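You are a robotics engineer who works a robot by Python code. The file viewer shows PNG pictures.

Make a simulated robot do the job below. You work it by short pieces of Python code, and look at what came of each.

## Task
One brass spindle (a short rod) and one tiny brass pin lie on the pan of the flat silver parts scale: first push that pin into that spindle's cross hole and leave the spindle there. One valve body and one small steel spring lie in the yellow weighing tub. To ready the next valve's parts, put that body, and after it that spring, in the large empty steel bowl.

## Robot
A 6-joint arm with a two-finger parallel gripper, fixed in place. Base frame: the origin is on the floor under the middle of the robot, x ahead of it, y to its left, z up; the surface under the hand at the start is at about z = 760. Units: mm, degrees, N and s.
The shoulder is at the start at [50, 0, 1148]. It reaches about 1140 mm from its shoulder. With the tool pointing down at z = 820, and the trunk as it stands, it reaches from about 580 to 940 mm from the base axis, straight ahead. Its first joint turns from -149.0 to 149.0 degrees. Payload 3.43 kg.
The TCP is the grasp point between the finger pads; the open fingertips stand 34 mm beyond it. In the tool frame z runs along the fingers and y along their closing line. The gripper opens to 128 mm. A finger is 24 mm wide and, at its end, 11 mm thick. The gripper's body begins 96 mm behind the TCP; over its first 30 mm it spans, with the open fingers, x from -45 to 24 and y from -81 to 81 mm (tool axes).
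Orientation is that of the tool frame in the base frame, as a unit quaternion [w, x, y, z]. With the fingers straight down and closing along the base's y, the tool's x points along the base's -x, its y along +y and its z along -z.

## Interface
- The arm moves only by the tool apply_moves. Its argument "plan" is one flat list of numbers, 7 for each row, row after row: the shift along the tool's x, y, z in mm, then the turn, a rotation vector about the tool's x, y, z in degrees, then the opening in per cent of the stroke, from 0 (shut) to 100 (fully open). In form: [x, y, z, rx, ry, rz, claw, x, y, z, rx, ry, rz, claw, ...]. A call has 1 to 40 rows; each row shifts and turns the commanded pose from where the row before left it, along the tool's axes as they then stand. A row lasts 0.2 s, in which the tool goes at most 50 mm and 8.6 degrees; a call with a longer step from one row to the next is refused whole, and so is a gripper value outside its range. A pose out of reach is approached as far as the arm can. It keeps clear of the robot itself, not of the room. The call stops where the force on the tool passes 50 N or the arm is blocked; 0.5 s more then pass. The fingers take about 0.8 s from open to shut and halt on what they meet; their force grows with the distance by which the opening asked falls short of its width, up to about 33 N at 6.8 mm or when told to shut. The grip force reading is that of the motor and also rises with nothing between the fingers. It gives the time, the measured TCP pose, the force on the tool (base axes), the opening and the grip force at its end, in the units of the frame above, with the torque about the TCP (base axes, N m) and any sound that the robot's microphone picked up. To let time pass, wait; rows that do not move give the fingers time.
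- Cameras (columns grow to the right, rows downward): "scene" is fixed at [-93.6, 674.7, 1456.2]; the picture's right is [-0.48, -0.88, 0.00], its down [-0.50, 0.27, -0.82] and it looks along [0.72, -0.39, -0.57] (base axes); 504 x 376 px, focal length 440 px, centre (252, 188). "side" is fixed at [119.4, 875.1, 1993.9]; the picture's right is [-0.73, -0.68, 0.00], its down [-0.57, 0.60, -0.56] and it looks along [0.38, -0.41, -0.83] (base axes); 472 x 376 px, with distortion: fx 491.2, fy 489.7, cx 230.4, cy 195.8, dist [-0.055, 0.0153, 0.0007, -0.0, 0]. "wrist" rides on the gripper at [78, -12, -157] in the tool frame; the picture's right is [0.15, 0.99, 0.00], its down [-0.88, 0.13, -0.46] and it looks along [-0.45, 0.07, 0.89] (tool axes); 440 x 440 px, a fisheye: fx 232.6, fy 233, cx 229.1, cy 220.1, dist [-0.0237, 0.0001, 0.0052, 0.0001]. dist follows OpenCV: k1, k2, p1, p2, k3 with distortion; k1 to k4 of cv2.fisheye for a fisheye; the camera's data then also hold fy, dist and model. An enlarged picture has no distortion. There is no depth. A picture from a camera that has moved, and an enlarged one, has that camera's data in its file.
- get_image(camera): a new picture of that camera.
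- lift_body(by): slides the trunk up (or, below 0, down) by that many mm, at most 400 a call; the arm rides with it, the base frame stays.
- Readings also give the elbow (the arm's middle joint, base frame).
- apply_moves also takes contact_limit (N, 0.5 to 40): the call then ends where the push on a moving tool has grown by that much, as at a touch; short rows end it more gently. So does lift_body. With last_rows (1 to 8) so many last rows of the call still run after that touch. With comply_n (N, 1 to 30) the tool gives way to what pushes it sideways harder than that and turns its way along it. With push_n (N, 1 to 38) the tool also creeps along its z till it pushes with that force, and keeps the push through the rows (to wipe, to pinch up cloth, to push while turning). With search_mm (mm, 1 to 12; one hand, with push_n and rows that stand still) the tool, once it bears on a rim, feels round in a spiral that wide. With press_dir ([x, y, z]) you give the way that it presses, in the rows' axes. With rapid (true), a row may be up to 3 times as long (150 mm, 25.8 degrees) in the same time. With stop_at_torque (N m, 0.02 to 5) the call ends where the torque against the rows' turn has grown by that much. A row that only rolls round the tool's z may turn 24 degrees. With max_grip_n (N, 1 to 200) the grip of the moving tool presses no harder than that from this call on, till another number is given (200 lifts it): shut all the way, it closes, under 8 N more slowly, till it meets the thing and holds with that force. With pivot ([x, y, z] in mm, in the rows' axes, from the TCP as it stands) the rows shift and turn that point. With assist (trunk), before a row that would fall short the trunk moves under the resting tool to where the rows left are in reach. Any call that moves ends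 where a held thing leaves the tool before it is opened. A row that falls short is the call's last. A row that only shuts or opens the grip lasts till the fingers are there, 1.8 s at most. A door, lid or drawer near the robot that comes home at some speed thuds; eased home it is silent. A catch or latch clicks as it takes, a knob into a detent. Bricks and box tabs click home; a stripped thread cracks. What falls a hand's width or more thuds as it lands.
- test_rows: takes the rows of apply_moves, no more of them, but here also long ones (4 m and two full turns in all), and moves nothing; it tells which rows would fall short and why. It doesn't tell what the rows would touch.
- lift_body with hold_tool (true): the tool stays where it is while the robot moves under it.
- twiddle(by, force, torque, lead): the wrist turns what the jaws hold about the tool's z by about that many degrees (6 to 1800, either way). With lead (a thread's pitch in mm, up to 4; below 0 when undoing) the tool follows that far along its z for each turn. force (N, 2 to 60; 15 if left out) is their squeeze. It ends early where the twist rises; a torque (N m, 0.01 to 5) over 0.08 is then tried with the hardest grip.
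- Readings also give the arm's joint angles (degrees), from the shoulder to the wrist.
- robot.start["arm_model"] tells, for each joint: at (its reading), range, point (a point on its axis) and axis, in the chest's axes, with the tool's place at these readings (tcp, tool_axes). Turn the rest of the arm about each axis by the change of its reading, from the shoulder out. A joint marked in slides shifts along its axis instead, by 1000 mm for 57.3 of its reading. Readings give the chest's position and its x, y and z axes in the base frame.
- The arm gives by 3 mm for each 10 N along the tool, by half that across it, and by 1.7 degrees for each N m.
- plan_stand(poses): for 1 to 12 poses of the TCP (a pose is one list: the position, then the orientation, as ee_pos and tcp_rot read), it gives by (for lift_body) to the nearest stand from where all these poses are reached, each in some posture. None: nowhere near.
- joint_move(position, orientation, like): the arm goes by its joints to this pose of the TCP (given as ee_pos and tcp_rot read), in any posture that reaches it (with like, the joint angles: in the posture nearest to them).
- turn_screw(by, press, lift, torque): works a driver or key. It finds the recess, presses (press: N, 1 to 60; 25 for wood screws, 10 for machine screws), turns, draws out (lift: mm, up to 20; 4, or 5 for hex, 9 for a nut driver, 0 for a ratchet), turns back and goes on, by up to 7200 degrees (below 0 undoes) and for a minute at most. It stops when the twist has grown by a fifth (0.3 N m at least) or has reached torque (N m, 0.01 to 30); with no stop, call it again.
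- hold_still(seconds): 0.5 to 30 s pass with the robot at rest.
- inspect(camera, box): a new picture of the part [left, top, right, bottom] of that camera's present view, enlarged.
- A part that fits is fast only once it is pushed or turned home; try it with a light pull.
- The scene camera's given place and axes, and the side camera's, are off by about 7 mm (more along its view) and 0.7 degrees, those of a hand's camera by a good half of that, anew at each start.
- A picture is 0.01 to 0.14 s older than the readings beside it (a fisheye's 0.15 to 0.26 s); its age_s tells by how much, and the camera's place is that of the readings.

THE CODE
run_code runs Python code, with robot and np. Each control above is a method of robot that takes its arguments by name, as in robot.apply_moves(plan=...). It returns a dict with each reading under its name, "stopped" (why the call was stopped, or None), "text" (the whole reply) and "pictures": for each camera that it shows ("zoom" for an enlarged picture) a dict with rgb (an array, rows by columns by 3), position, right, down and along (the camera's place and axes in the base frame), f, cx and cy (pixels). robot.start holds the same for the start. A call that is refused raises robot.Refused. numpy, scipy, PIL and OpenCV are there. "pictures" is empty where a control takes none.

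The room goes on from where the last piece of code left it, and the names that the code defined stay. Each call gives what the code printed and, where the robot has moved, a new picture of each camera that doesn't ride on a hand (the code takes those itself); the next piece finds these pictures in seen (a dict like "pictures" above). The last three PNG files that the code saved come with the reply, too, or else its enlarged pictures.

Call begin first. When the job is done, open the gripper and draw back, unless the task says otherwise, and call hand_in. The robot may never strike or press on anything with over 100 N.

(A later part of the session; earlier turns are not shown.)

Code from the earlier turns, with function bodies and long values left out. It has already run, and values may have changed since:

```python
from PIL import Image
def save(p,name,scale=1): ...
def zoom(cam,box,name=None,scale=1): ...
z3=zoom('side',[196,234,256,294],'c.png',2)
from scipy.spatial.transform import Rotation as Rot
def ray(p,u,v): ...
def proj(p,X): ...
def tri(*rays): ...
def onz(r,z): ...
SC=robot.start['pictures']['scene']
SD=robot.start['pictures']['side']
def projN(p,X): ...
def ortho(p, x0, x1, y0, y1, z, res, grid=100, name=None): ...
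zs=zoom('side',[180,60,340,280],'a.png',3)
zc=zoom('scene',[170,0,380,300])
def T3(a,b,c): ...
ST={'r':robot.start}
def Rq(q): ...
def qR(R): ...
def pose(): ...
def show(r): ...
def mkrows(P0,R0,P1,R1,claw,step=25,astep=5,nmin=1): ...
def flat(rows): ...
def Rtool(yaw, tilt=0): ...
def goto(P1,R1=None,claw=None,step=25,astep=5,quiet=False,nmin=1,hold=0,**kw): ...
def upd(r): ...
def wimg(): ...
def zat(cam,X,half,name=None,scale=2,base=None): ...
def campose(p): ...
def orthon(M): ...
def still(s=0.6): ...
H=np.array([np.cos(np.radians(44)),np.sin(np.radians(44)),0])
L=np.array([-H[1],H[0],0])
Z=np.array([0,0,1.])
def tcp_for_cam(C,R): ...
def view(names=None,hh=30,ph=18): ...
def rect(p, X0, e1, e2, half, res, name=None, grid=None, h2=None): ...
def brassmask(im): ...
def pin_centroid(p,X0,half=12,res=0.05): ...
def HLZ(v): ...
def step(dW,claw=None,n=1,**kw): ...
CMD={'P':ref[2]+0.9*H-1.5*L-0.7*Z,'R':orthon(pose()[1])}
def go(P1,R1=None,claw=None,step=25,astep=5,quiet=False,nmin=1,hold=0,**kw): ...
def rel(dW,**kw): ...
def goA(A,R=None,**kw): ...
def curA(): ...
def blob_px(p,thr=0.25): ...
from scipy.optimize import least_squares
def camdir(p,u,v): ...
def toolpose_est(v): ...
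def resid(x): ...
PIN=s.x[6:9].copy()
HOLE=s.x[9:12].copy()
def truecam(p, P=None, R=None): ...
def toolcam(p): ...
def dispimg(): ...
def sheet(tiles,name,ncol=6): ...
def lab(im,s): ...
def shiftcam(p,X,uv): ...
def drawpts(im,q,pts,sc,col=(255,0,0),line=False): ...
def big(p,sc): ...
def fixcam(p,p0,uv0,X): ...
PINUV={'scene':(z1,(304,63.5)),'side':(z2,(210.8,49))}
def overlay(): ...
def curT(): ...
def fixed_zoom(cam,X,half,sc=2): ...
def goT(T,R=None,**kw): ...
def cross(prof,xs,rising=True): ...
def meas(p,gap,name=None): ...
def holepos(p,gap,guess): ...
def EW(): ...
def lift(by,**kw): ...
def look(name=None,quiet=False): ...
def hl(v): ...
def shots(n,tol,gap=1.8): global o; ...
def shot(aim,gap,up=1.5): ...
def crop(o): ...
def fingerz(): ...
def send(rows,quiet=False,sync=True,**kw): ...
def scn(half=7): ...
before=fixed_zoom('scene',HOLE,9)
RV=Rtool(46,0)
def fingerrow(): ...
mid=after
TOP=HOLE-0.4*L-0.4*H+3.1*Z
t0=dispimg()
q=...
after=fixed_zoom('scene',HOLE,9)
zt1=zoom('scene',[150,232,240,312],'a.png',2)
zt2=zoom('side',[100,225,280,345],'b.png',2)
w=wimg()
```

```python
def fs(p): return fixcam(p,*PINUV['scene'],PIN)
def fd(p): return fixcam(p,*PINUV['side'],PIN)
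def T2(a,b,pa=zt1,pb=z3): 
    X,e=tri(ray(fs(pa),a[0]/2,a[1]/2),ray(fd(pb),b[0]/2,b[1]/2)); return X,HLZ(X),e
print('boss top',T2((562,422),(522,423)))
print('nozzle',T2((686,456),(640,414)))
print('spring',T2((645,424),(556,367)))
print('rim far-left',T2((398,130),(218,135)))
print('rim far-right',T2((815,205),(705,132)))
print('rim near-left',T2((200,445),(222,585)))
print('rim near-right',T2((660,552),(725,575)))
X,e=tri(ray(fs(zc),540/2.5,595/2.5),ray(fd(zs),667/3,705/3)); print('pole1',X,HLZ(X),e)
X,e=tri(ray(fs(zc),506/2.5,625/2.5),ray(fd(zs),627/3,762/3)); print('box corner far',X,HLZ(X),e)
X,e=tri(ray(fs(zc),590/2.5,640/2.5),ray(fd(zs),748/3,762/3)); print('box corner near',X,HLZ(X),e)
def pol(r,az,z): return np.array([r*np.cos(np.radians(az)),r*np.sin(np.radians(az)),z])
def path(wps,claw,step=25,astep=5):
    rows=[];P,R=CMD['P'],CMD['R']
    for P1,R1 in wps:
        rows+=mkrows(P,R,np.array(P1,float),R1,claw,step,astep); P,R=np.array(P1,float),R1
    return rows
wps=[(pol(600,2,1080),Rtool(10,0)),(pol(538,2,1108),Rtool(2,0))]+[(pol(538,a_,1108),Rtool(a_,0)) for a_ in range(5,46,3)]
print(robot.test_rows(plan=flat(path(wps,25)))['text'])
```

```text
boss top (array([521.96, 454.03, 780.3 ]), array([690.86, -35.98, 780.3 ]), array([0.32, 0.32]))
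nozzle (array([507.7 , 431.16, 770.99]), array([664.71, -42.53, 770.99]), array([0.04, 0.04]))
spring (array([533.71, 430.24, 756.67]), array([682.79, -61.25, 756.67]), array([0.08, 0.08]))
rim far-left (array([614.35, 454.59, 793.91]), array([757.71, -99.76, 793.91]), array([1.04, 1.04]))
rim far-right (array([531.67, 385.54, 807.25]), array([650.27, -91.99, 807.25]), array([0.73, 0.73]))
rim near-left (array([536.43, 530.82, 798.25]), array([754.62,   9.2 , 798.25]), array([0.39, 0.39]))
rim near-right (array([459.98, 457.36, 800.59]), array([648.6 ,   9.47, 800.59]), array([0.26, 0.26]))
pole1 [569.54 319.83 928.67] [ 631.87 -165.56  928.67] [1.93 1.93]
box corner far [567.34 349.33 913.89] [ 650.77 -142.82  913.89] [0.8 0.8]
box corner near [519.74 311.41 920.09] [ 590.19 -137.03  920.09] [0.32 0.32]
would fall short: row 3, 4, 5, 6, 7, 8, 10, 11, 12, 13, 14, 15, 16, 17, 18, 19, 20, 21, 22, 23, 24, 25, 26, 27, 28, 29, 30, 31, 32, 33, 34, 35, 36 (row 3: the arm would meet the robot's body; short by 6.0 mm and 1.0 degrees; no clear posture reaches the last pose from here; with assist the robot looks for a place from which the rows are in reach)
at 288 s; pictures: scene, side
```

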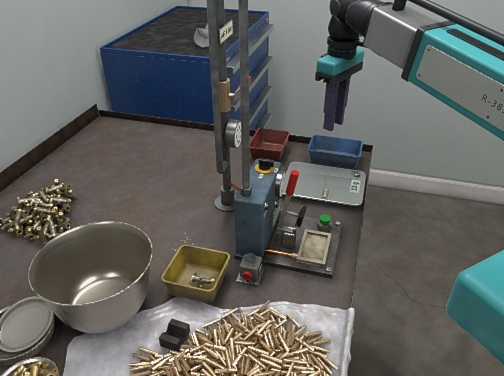

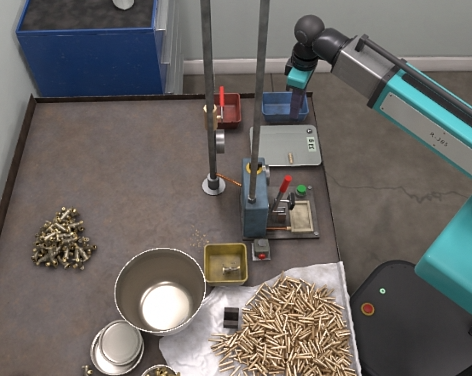

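```python
def wp(az,rw,zw,tilt,dyaw=0):
    R=Rot.from_euler('z',az,degrees=True).as_matrix()@Rot.from_euler('y',-tilt,degrees=True).as_matrix()@Rtool(dyaw,0)
    return pol(rw,az,zw)+246*R[:,2],R
HAND=[np.array(t,float) for t in [(x,y,z) for x in (-24,24) for y in (-81,81) for z in (-96,-160)]+[(-45,y,z) for y in (-25,25) for z in (-100,-160)]+[(x,y,34) for x in (-12,12) for y in (-28,28)]+[(x,y,z) for x in (70,105) for y in (-32,8) for z in (-145,-190)]]
for rw,zw,tilt,dy in [(530,1356,9,0),(530,1356,12,0),(545,1320,6,0),(530,1356,4,-40),(530,1356,4,40),(530,1356,0,60),(500,1415,15,40),(500,1415,20,0)]:
    w0_=wp(2,rw,zw,tilt,dy)
    wps=[(pol(640,2,1040),wp(2,rw,zw,tilt,dy)[1]),w0_]+[wp(a_,rw,zw,tilt,dy) for a_ in range(6,47,4)]
    P,R=w0_; rmax=max([np.hypot(*(P+R@h)[:2]) for h in HAND]+[rw+48])
    rows=path(wps,25,step=45,astep=8)
    print(rw,zw,tilt,dy,'rmax %.0f'%rmax,'tcp z %.0f'%P[2],robot.test_rows(plan=flat(rows))['text'][:200])
```

```text
530 1356 9 0 rmax 598 tcp z 1113 would fall short: row 6 (row 6: the arm would meet the robot's body; short by 13.0 mm and 0.0 degrees; no clear posture reaches the last pose from here; with assist the robot looks for a place from wh
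530 1356 12 0 rmax 605 tcp z 1115 would fall short: row 6 (row 6: joint 3 at its end (1 is at the shoulder); short by 10.0 mm and 0.0 degrees; another posture of the arm reaches the last pose; with assist the robot looks for a place f
545 1320 6 0 rmax 606 tcp z 1075 would fall short: row 5 (row 5: the arm would meet the robot's body; short by 3.0 mm and 0.0 degrees; another posture of the arm reaches the last pose; with assist the robot looks for a place from whi
530 1356 4 -40 rmax 613 tcp z 1111 would fall short: row 10, 11 (row 10: the arm would meet the robot's body; short by 7.0 mm and 0.0 degrees; another posture of the arm reaches the last pose; with assist the robot looks for a place fr
530 1356 4 40 rmax 613 tcp z 1111 would fall short: row 6 (row 6: joint 3 at its end (1 is at the shoulder); short by 6.0 mm and 0.0 degrees; another posture of the arm reaches the last pose; with assist the robot looks for a place fr
530 1356 0 60 rmax 612 tcp z 1110 every row is in reach
500 1415 15 40 rmax 609 tcp z 1177 every row is in reach
500 1415 20 0 rmax 608 tcp z 1184 would fall short: row 6 (row 6: joint 3 at its end (1 is at the shoulder); short by 39.0 mm and 0.0 degrees; another posture of the arm reaches the last pose; with assist the robot looks for a place f
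at 288 s; pictures: scene, side
```

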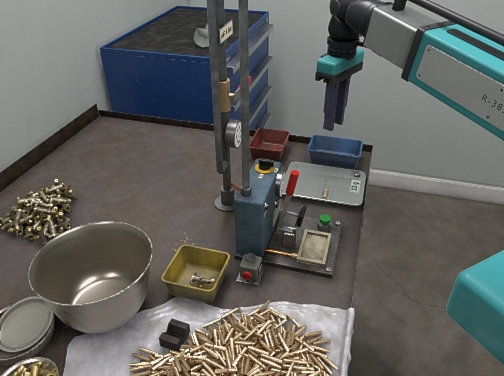

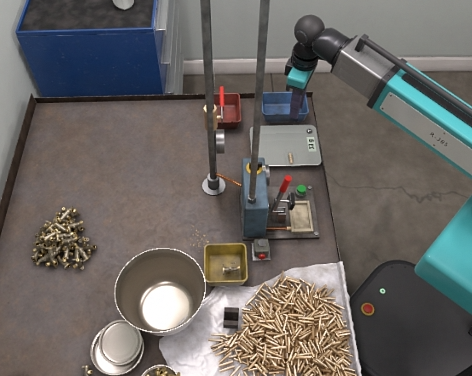

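```python
wps=[wp(2,620,1290,6),wp(2,570,1356,11),wp(2,533,1356,10)]+[wp(a_,533,1356,10) for a_ in range(5,18,3)]
rows=path(wps,25,step=18,astep=3); t=robot.test_rows(plan=flat(rows))['text']; print(len(rows),t)
if t.startswith('every'):
    send(rows); still()
    zoom('side',[200,0,420,200],'a.png',2); w=wimg(); save(w,'w.png',2)
```

```text
25 every row is in reach
  >> out of reach, approached as far as the arm can: row 16 (row 16: the arm would meet the robot's body; short by 15.0 mm and 2.0 degrees)
  !! resync; stopped= None err [  24.94 -148.02   -0.64] [  0.02  -0.44 -15.16]
t 291.7 ee [575.5, 20.3, 1113.1] ee-cmd HLZ [ -84.89 -123.8    -0.64] ang [  0.02  -0.44 -15.16] F [-0.4, 0.1, -0.3]  w 32.5 g 0.1 J [-2.3, 113.1, 0.0, 0.2, -0.2, -102.8, 0.4]
at 292 s; pictures: scene, side, a.png, w.png
```

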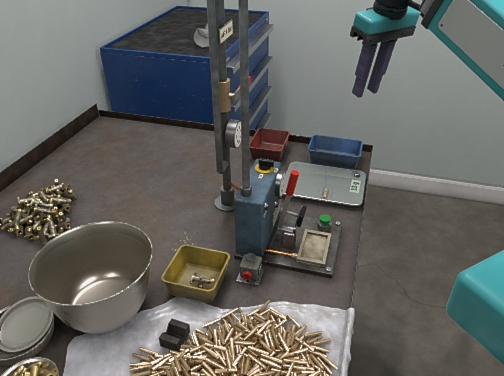

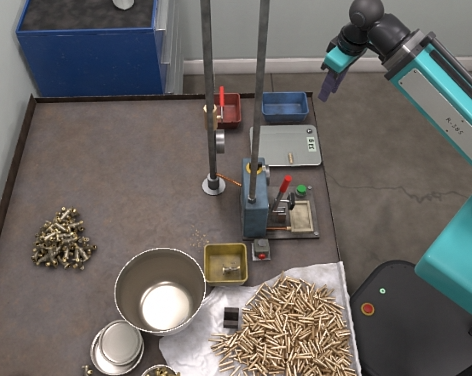

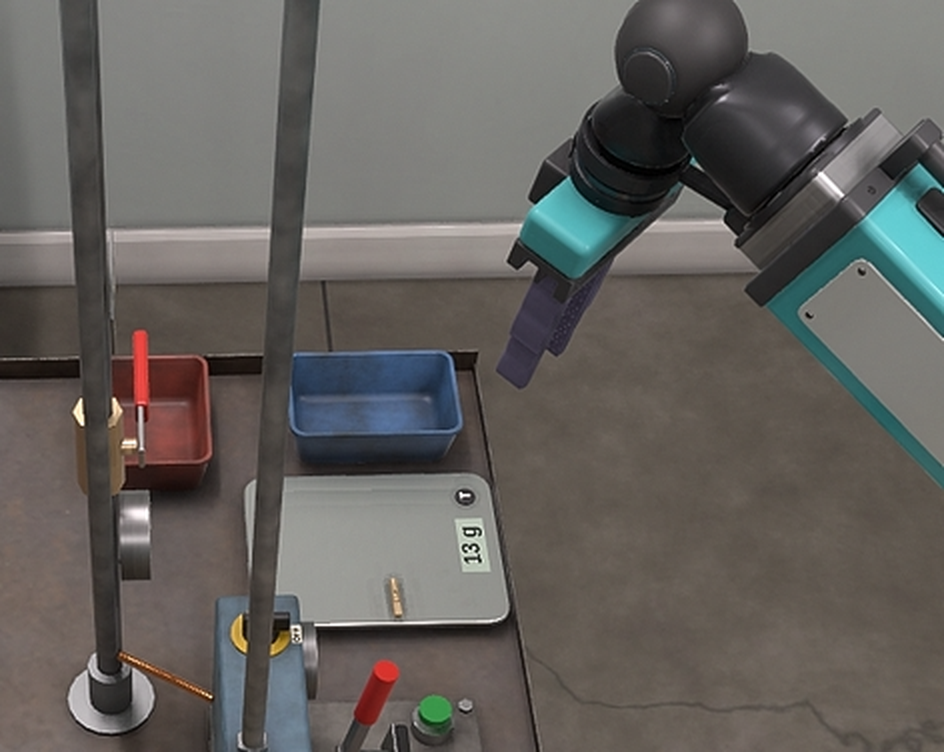

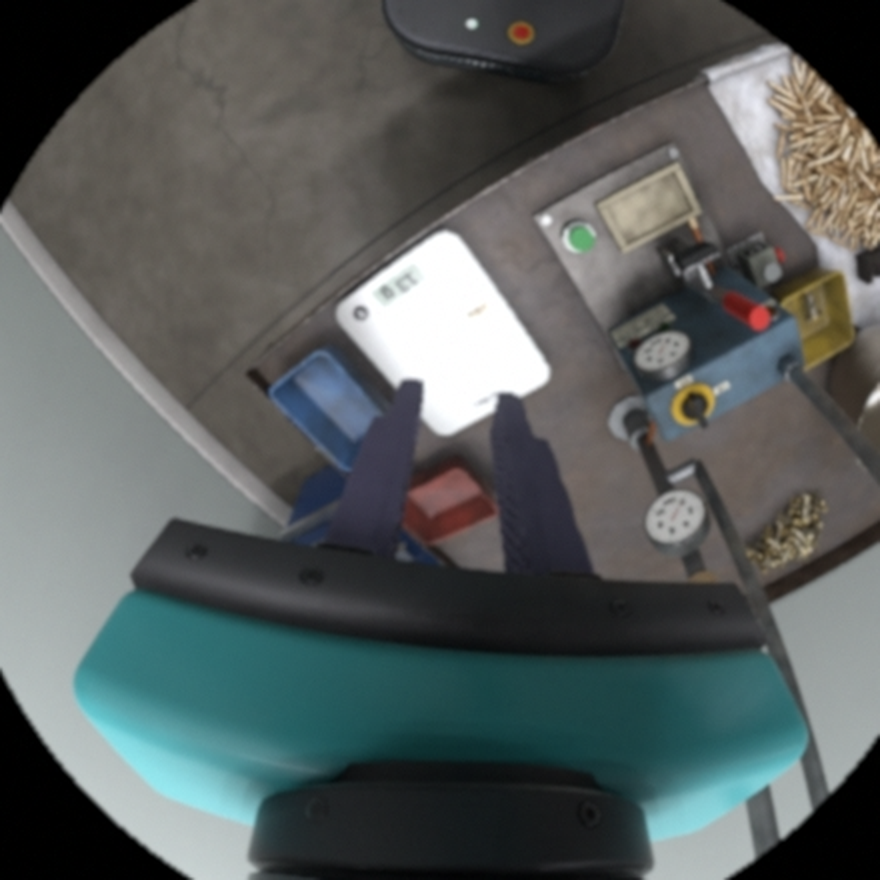

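```python
def send(rows,quiet=False,sync=True,**kw):
    rows=[list(x) for x in rows]
    while rows:
        part=rows[:40]; rows=rows[40:]
        r=upd(robot.apply_moves(plan=flat(part),**kw))
        for x in part:
            CMD['P']=CMD['P']+CMD['R']@np.array(x[:3]); CMD['R']=CMD['R']@Rot.from_rotvec(np.radians(x[3:6])).as_matrix()
        ST['claw']=part[-1][6]
        P,R=pose(); e=P-CMD['P']; ea=np.degrees(Rot.from_matrix(R@CMD['R'].T).as_rotvec())
        ST['bad']=bool(r['stopped'] or 'out of reach' in r['text'] or (sync and (np.linalg.norm(e)>6 or np.linalg.norm(ea)>1.5)))
        if ST['bad']:
            print('  !! resync; stopped=',r['stopped'],'err',e,ea); CMD['P']=P; CMD['R']=R; break
    if not quiet: print('t',r['time'],'ee',r['ee_pos'],'ee-cmd HLZ',HLZ(e),'ang',ea,'F',r['wrist_force'],r.get('mean force',''),'w',r['width'],'g',r['grasp_force'],'J',r['joint angles'])
    return r
wps=[wp(2,536,1352,12)]+[wp(a_,536,1352,12) for a_ in range(5,21,3)]
rows=path(wps,25,step=18,astep=3); t=robot.test_rows(plan=flat(rows))['text']; print(len(rows),t)
if t.startswith('every'):
    send(rows); still()
    zoom('side',[180,0,400,200],'a.png',2); w=wimg(); save(w,'w.png',2)
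```

```text
13 every row is in reach
t 295.3 ee [549.6, 202.7, 1111.2] ee-cmd HLZ [-0.23  2.84 -0.18] ang [ 0.   -0.13  0.04] F [-0.1, -0.6, 0.3]  w 32.5 g 0.0 J [-22.3, 112.6, 0.0, 0.5, -0.6, -100.6, 2.2]
at 296 s; pictures: scene, side, a.png, w.png
```

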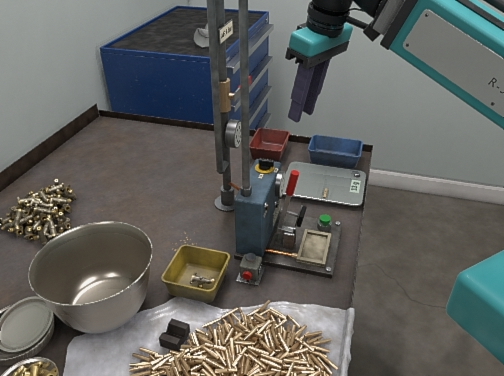

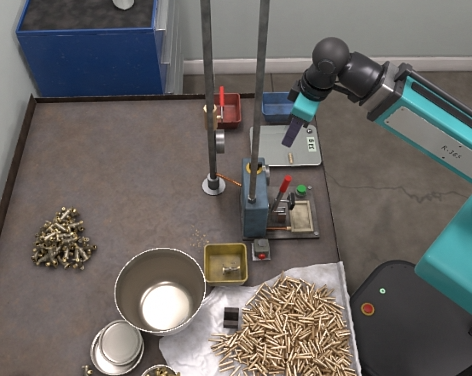

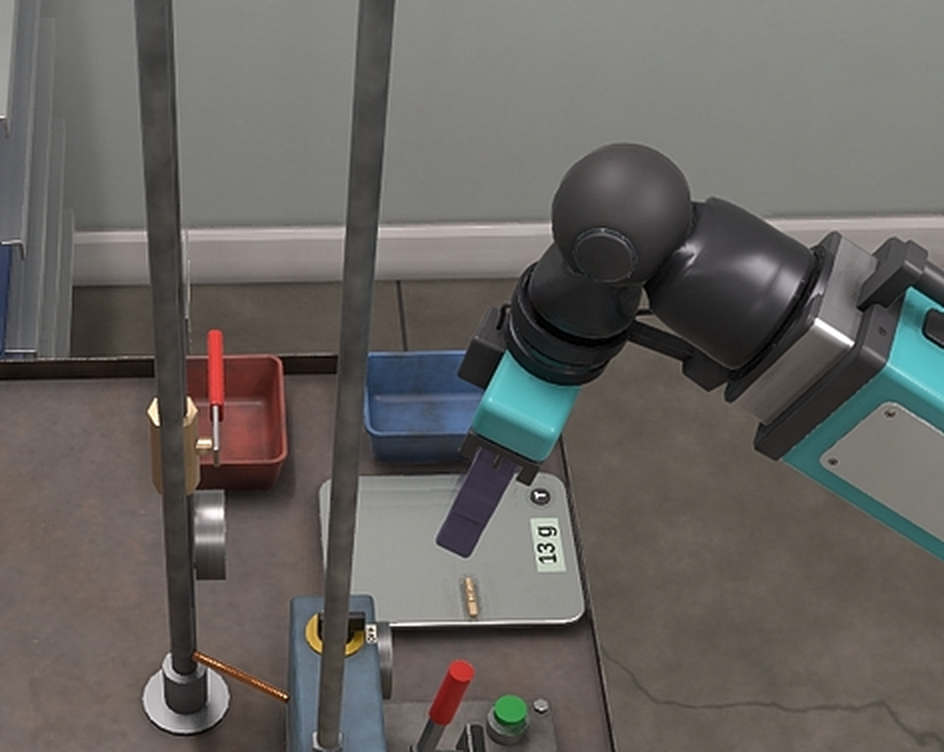

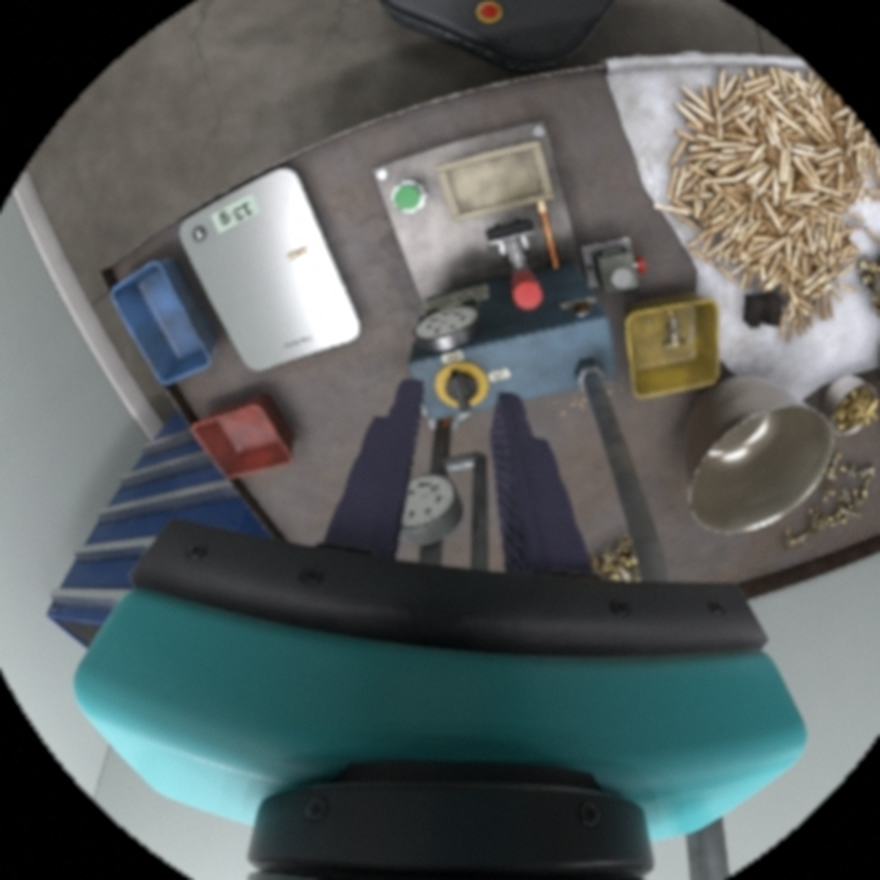

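```python
q=truecam(w); 
print([proj(q,[569,321,z])*2 for z in (930,1000,1100,1150)])
X,e=tri(ray(q,590/2,372/2),ray(fs(zc),540/2.5,595/2.5),ray(fd(zs),667/3,705/3)); print(X,e,np.hypot(*X[:2]))
wq20=q
if np.hypot(*X[:2])>645:
    rows=path([wp(a_,536,1352,12) for a_ in (23,26,29.5)],25,step=18,astep=3)
    send(rows,contact_limit=5); still()
    zoom('scene',[190,0,390,200],'a.png',2); w=wimg(); save(w,'w.png',2); wq30=truecam(w)
```

```text
[array([581.86, 373.12]), array([599.74, 424.82]), array([633.52, 536.28]), array([653.38, 614.7 ])]
[564.41 323.48 934.32] [1.53 2.17 3.3 ] 650.5339170186353
t 300.2 ee [509.3, 290.7, 1110.8] ee-cmd HLZ [-0.15  2.33 -0.58] ang [-0.11  0.1   0.08] F [0.6, 1.1, -0.2]  w 32.5 g 0.1 J [-32.5, 112.4, 0.0, 0.7, -0.6, -100.5, 2.7]
at 301 s; pictures: scene, side, a.png, w.png
```

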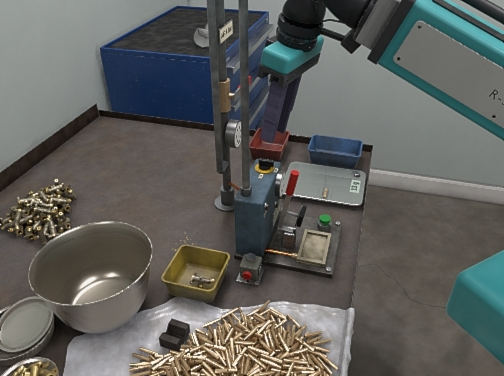

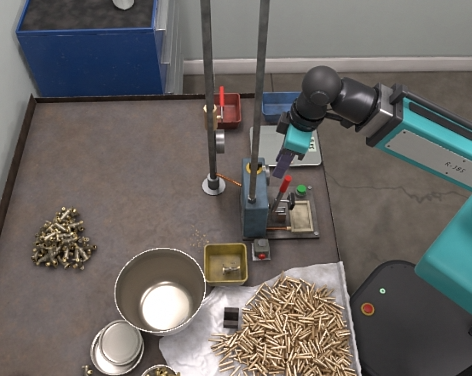

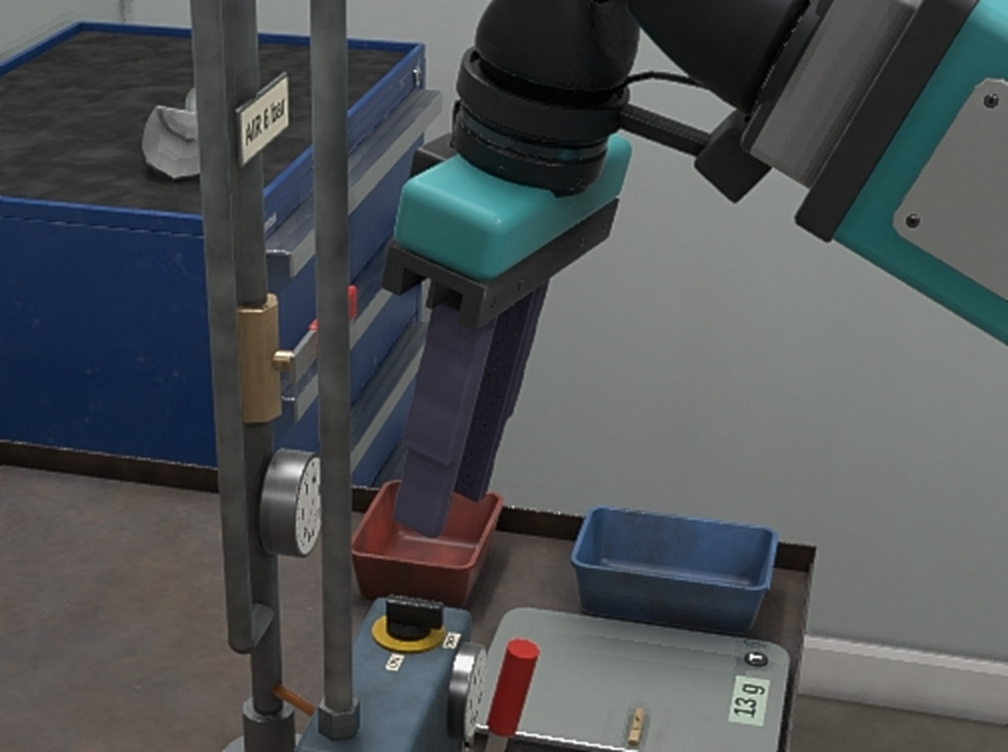

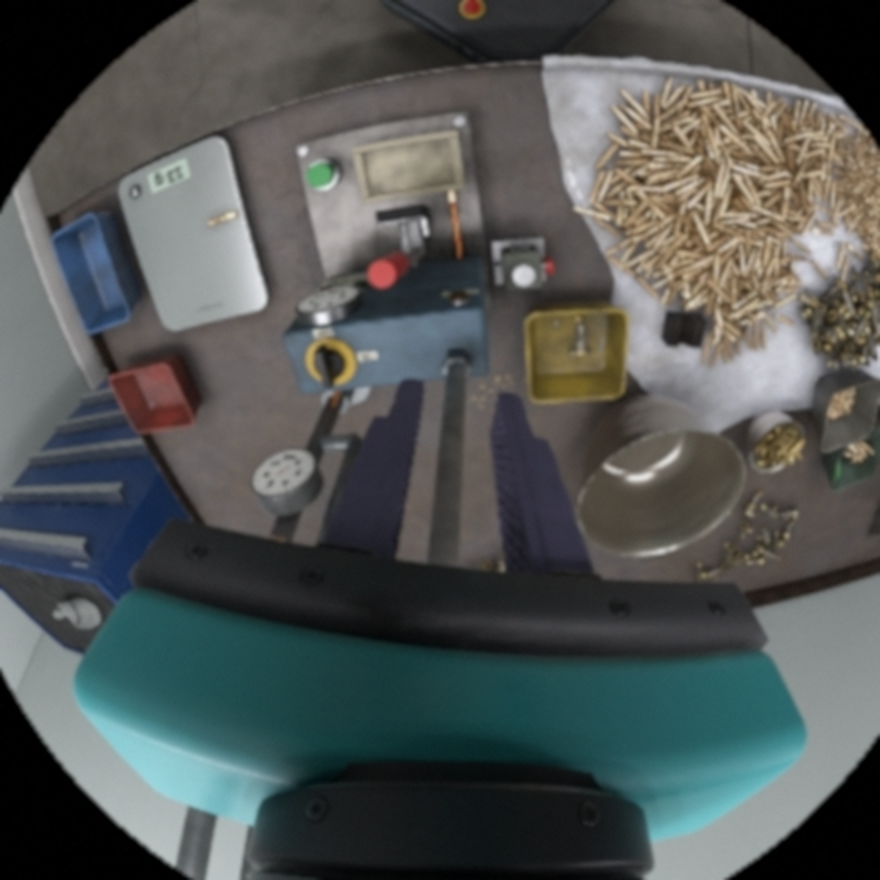

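```python
zA=truecam(zoom('wrist',[215,120,335,240]))
rows=path([wp(a_,536,1352,12) for a_ in (32,35,38,41,44)],25,step=18,astep=3)
send(rows,contact_limit=5); still()
w=wimg(); save(w,'w.png',2); wq44=truecam(w)
zB=truecam(zoom('wrist',[130,120,250,240]))
save(zA,'a.png',2); save(zB,'b.png',2)
```

```text
t 307.1 ee [420.7, 407.8, 1112.0] ee-cmd HLZ [-1.24  1.1   0.62] ang [-0.03 -0.02  0.16] F [0.1, 0.0, -0.5]  w 32.5 g 0.0 J [-48.2, 112.1, 0.0, 1.2, -0.9, -100.3, 3.9]
at 308 s; pictures: scene, side, w.png, a.png, b.png
```

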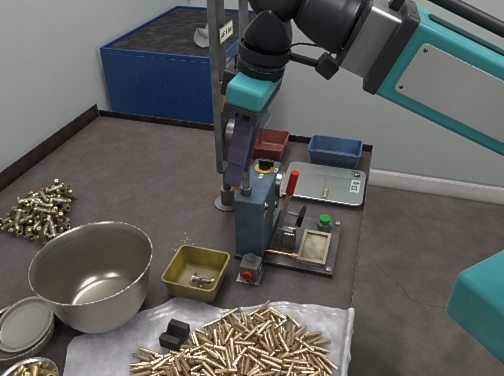

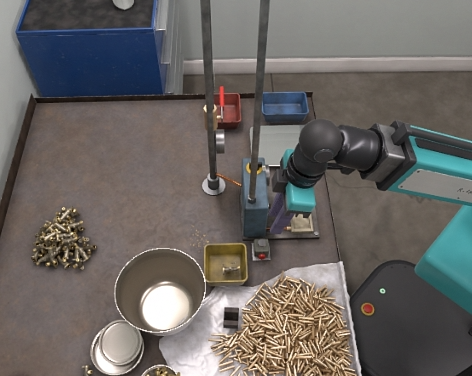

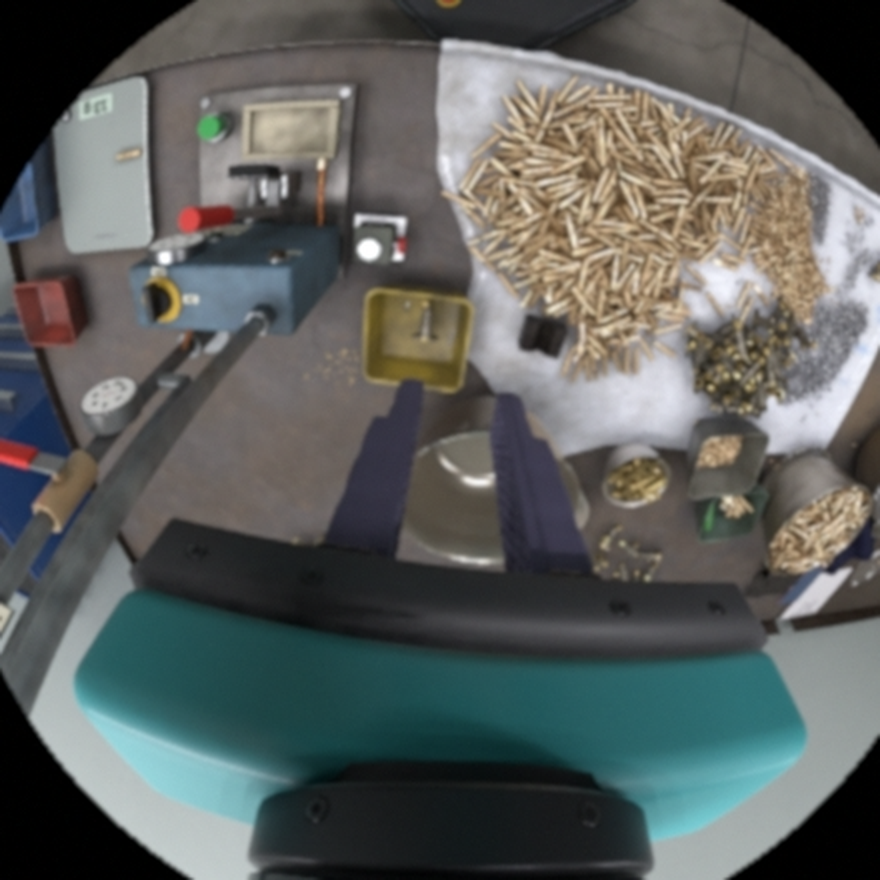

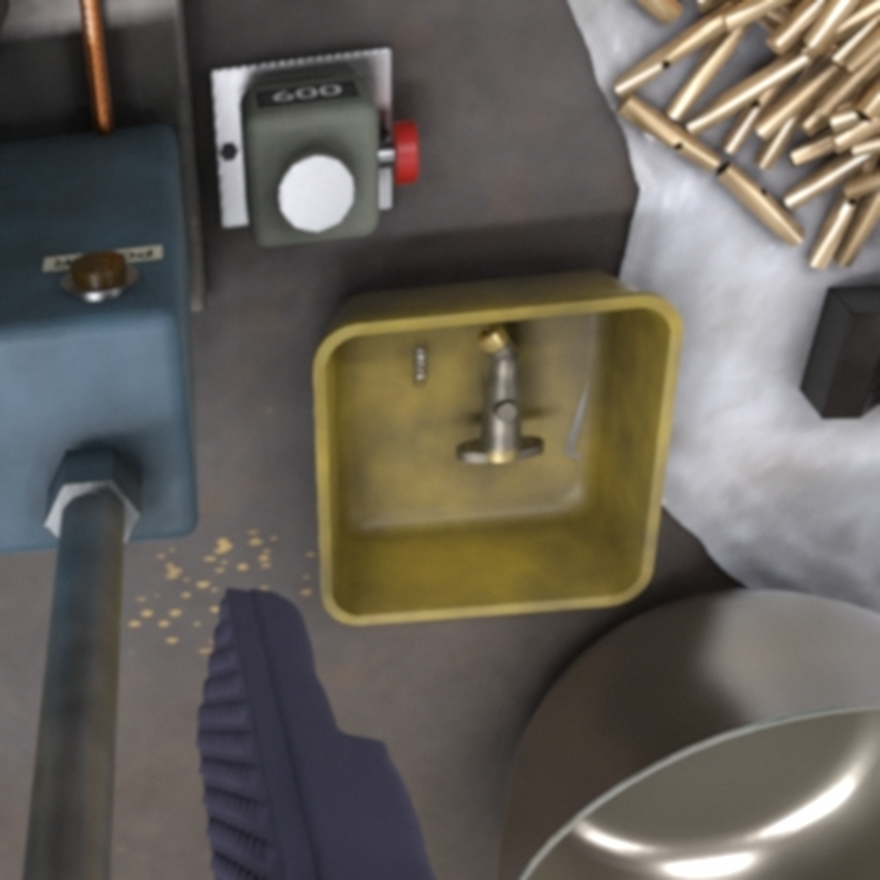

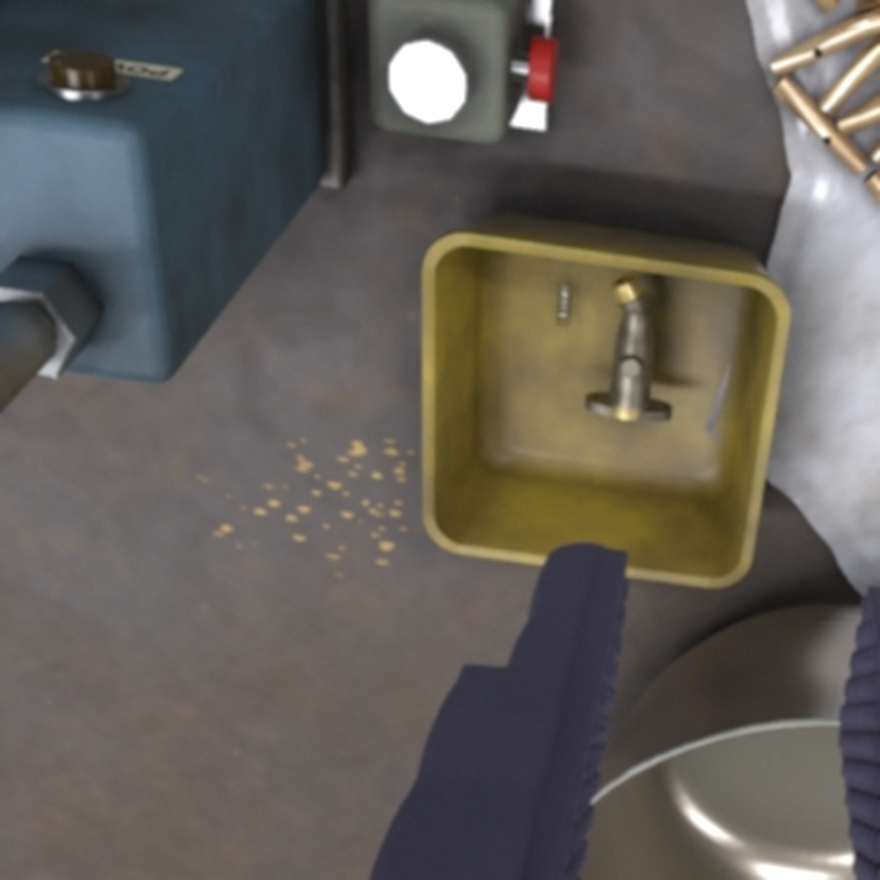

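```python
def TT(name,**k):
    cams=dict(A=zA,B=zB,S=fs(zt1),D=fd(z3)); cams.update(k.pop('cams',{}))
    X,e=tri(*[ray(cams[c],uv[0]/2,uv[1]/2) for c,uv in k.items()]); print(name,X,'HLZ',HLZ(X),e); return X
BOSS=TT('boss',A=(505,411),B=(631,368),S=(562,422),D=(522,423))
TT('nozzle',A=(490,336),B=(623,288),S=(686,456),D=(640,414))
SPR=TT('spring',A=(420,364),B=(564,302),S=(645,424),D=(556,367))
TT('flange -L',A=(458,454),B=(587,401),S=(509,388),D=(436,385))
TT('flange +L',A=(543,446),B=(671,411),S=(464,472),D=(438,500))
TT('rim +H-L',A=(333,614),B=(436,542),S=(398,130),D=(218,135))
TT('rim -H-L',A=(327,341),B=(437,246),S=(815,205),D=(705,132))
TT('rim +H+L',A=(641,592),B=(741,574),S=(200,445),D=(222,585))
TT('rim -H+L',A=(667,306),B=(775,289),S=(660,552),D=(725,575))
TT('box top +H',A=(196,530),B=(166,378))
TT('box top -H',A=(182,312),B=(138,130))
TT('counter knob',A=(316,192),B=(427,81))
# bowl rim circle
ptsD=[(80,420),(100,320),(180,225),(330,181),(470,222),(540,310),(555,385),(520,495),(430,585),(300,623),(190,600),(105,520)]
ptsS=[(28,275),(40,250),(70,229),(105,221),(135,228),(152,252),(142,278),(110,298),(70,304),(38,295)]
rays=[ray(fd(zt2),u/2,v/2) for u,v in ptsD]+[ray(fs(SC),u,v) for u,v in ptsS]+[ray(zA,u/2,v/2) for u,v in [(521,878),(600,797),(720,738),(875,709)]]+[ray(zB,u/2,v/2) for u,v in [(592,802),(680,750),(780,724),(840,721)]]
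def rr(x): return [np.hypot(*(onz(r_,x[2])[:2]-x[:2]))-x[3] for r_ in rays]
s=least_squares(rr,[580,630,880,110]); print('bowl',s.x,HLZ(s.x[:3]),np.std(s.fun)); BOWL=s.x
```

```text
boss [516.55 458.23 790.22] HLZ [689.89 -29.2  790.22] [1.23 1.35 3.01 2.22]
nozzle [502.05 436.83 783.45] HLZ [664.6  -34.52 783.45] [2.06 1.81 4.51 1.83]
spring [528.56 434.17 765.74] HLZ [681.82 -54.86 765.74] [1.18 0.83 2.56 2.02]
flange -L [539.63 461.57 781.7 ] HLZ [708.81 -42.84 781.7 ] [1.77 0.86 3.05 1.96]
flange +L [518.76 481.17 783.87] HLZ [707.41 -14.23 783.87] [1.57 1.33 3.07 2.68]
rim +H-L [605.54 460.67 808.08] HLZ [755.6  -89.26 808.08] [1.2  2.42 4.8  3.39]
rim -H-L [530.61 387.15 810.06] HLZ [650.63 -90.1  810.06] [1.   0.73 1.35 1.14]
rim +H+L [528.79 535.   811.05] HLZ [752.02  17.52 811.05] [2.43 1.64 3.75 3.14]
rim -H+L [456.98 460.54 807.98] HLZ [648.64  13.84 807.98] [2.08 0.23 2.71 1.16]
box top +H [559.63 354.19 923.49] HLZ [ 648.61 -133.97  923.49] [0.45 0.45]
box top -H [516.15 313.   927.02] HLZ [ 588.71 -133.39  927.02] [0.27 0.27]
counter knob [499.03 352.16 812.03] HLZ [603.61 -93.33 812.03] [0.36 0.36]
bowl [572.39 647.45 881.85 109.02] [861.49  68.12 881.85] 3.317945407460364
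at 308 s; pictures: none, as the robot has not moved
```

```python
def W(h,l,z): return h*H+l*L+z*Z
R44=Rtool(44,0)
rows=path([(W(640,0,1040),Rtool(44,8)),(W(700,-10,960),R44),(W(700,-25,885),R44)],25,step=18,astep=3)
t=robot.test_rows(plan=flat(rows))['text']; print(len(rows),t)
if t.startswith('every'):
    send(rows); still()
    w=wimg(); save(w,'w.png',2); zC=truecam(zat('wrist',W(692,-35,778),32,'a.png',base=truecam(w)))
    zoom('scene',[140,130,320,320],'b.png',2)
```

```text
16 every row is in reach
t 311.4 ee [518.8, 467.4, 885.0] ee-cmd HLZ [-2.12  0.83 -0.  ] ang [0.06 0.15 0.31] F [0.6, -0.9, 0.6]  w 32.5 g 0.0 J [-44.9, 88.5, 0.0, 8.2, 0.2, -88.5, 0.7]
at 312 s; pictures: scene, side, w.png, a.png, b.png
```

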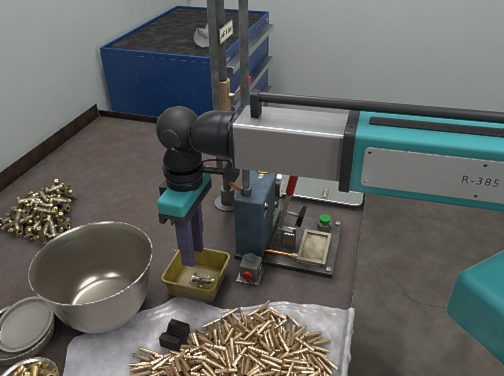

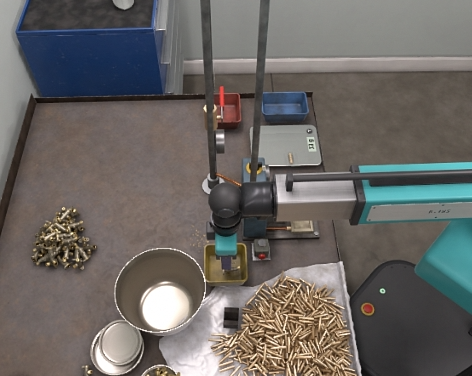

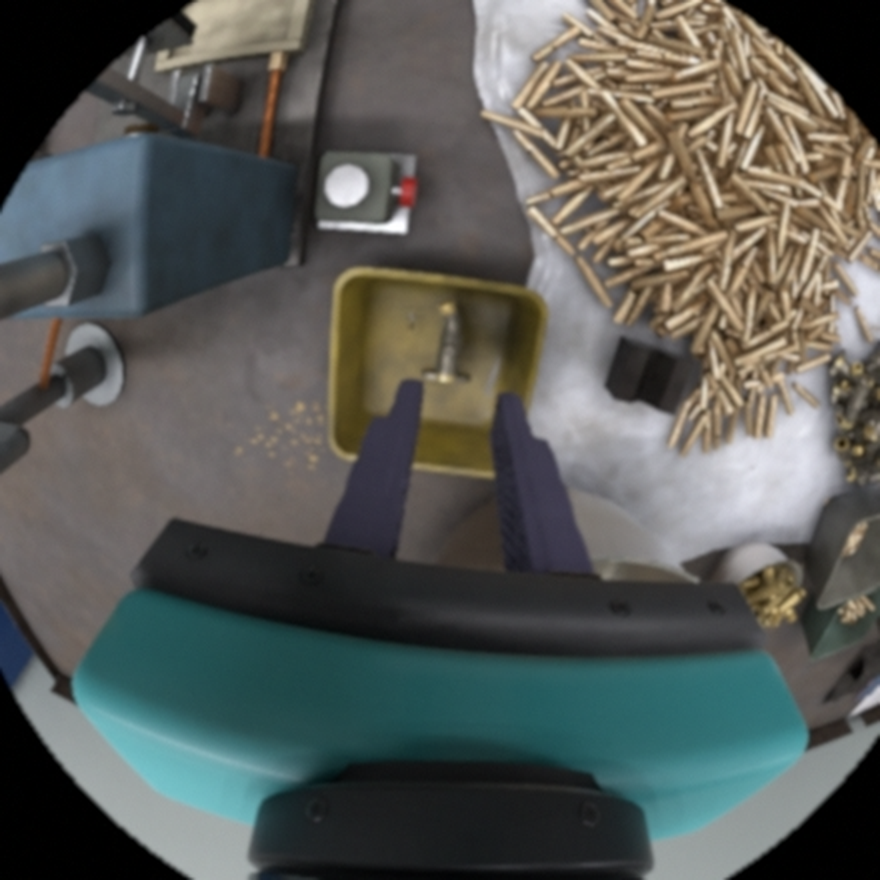

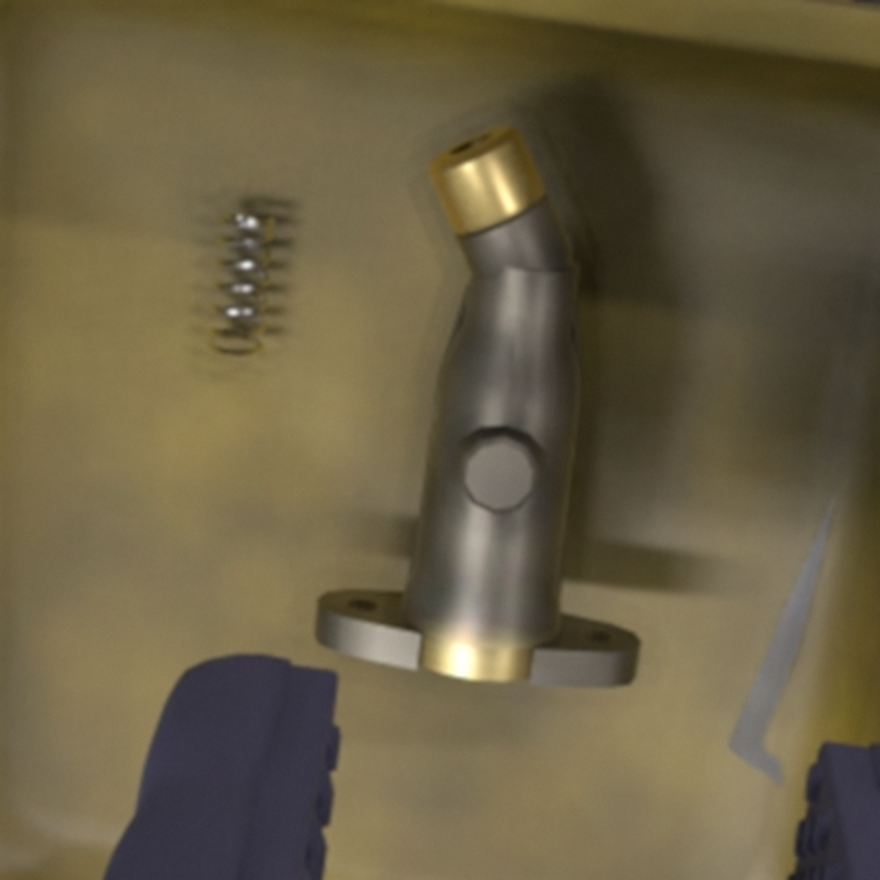

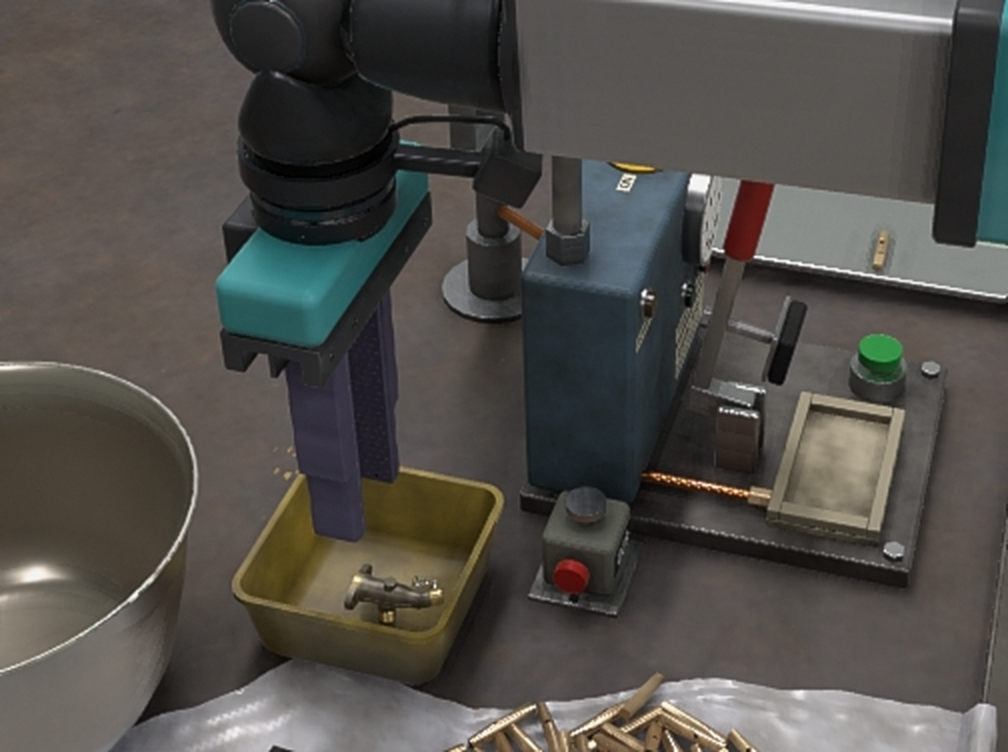

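```python
c={'C':zC}
BOSS=TT('boss',A=(505,411),B=(631,368),C=(498,475),S=(562,422),cams=c)
TT('boss wrist only',A=(505,411),B=(631,368),C=(498,475),cams=c)
SPR=TT('spring',A=(420,364),B=(564,302),C=(242,281),S=(645,424),cams=c)
TT('spring wrist only',A=(420,364),B=(564,302),C=(242,281),cams=c)
rect(zC,W(690,-35,782),L,H,32,0.07,'a.png',grid=5)
```

```text
boss [516.44 458.34 789.18] HLZ [689.89 -29.05 789.18] [1.71 1.45 1.17 2.47]
boss wrist only [516.31 457.91 792.23] HLZ [689.49 -29.27 792.23] [0.76 1.36 1.23]
spring [528.36 434.08 765.27] HLZ [681.61 -54.78 765.27] [1.55 0.85 1.18 2.16]
spring wrist only [528.04 433.71 768.61] HLZ [681.12 -54.82 768.61] [0.56 1.11 0.92]
at 312 s; pictures: a.png
```

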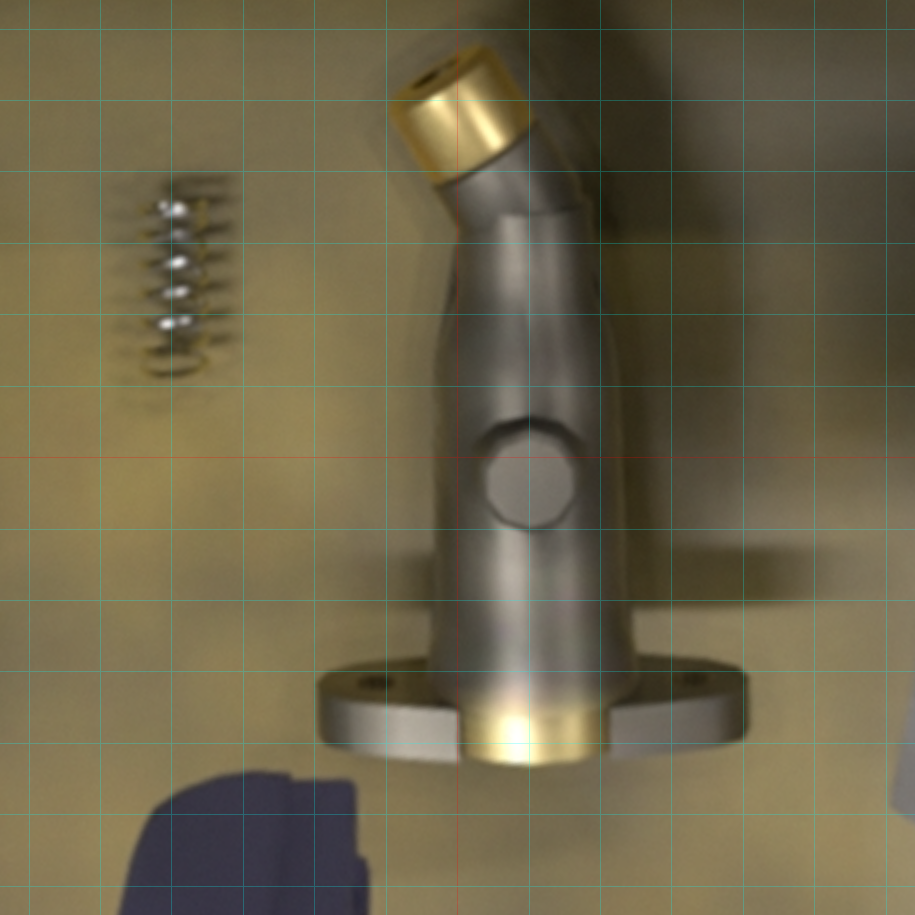

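```python
CMD['P']=CMD['P']-1.6*H+0.9*L
RB=Rtool(44.5,0)
go(W(689,-29.8,840),RB,claw=22,step=12); still()
def check(name,X,half=30,pts=[]):
    p=truecam(zat('wrist',X,half,base=truecam(wimg()))); im=big(p,2); drawpts(im,p,pts,2); Image.fromarray(im).save(name); return p
P,R=CMD['P'],CMD['R']
check('a.png',W(690,-30,790),30,[W(689+a_,-29.8+b_,782) for a_ in (-12,12) for b_ in (-14,14)])
go(W(689,-29.8,809),RB,step=5,contact_limit=3); r=still(); print(r['mean force'])
check('b.png',W(690,-30,782),30)
zoom('scene',[165,235,235,305],'c.png',2);
```

```text
t 313.2 ee [515.0, 457.6, 840.4] ee-cmd HLZ [-0.66  1.22  0.4 ] ang [0.17 0.19 0.27] F [0.2, -1.0, -0.3]  w 28.5 g 0.1 J [-44.5, 84.5, 0.0, 7.8, 0.2, -84.5, -0.3]
t 315.6 ee [515.5, 457.8, 808.8] ee-cmd HLZ [-0.17  1.02 -0.2 ] ang [0.17 0.19 0.27] F [1.3, -0.1, 0.2]  w 28.5 g 0.1 J [-44.5, 81.8, 0.0, 8.0, 0.2, -81.9, -0.2]
[0.24, 0.02, 0.4]
at 316 s; pictures: scene, side, a.png, b.png, c.png
```

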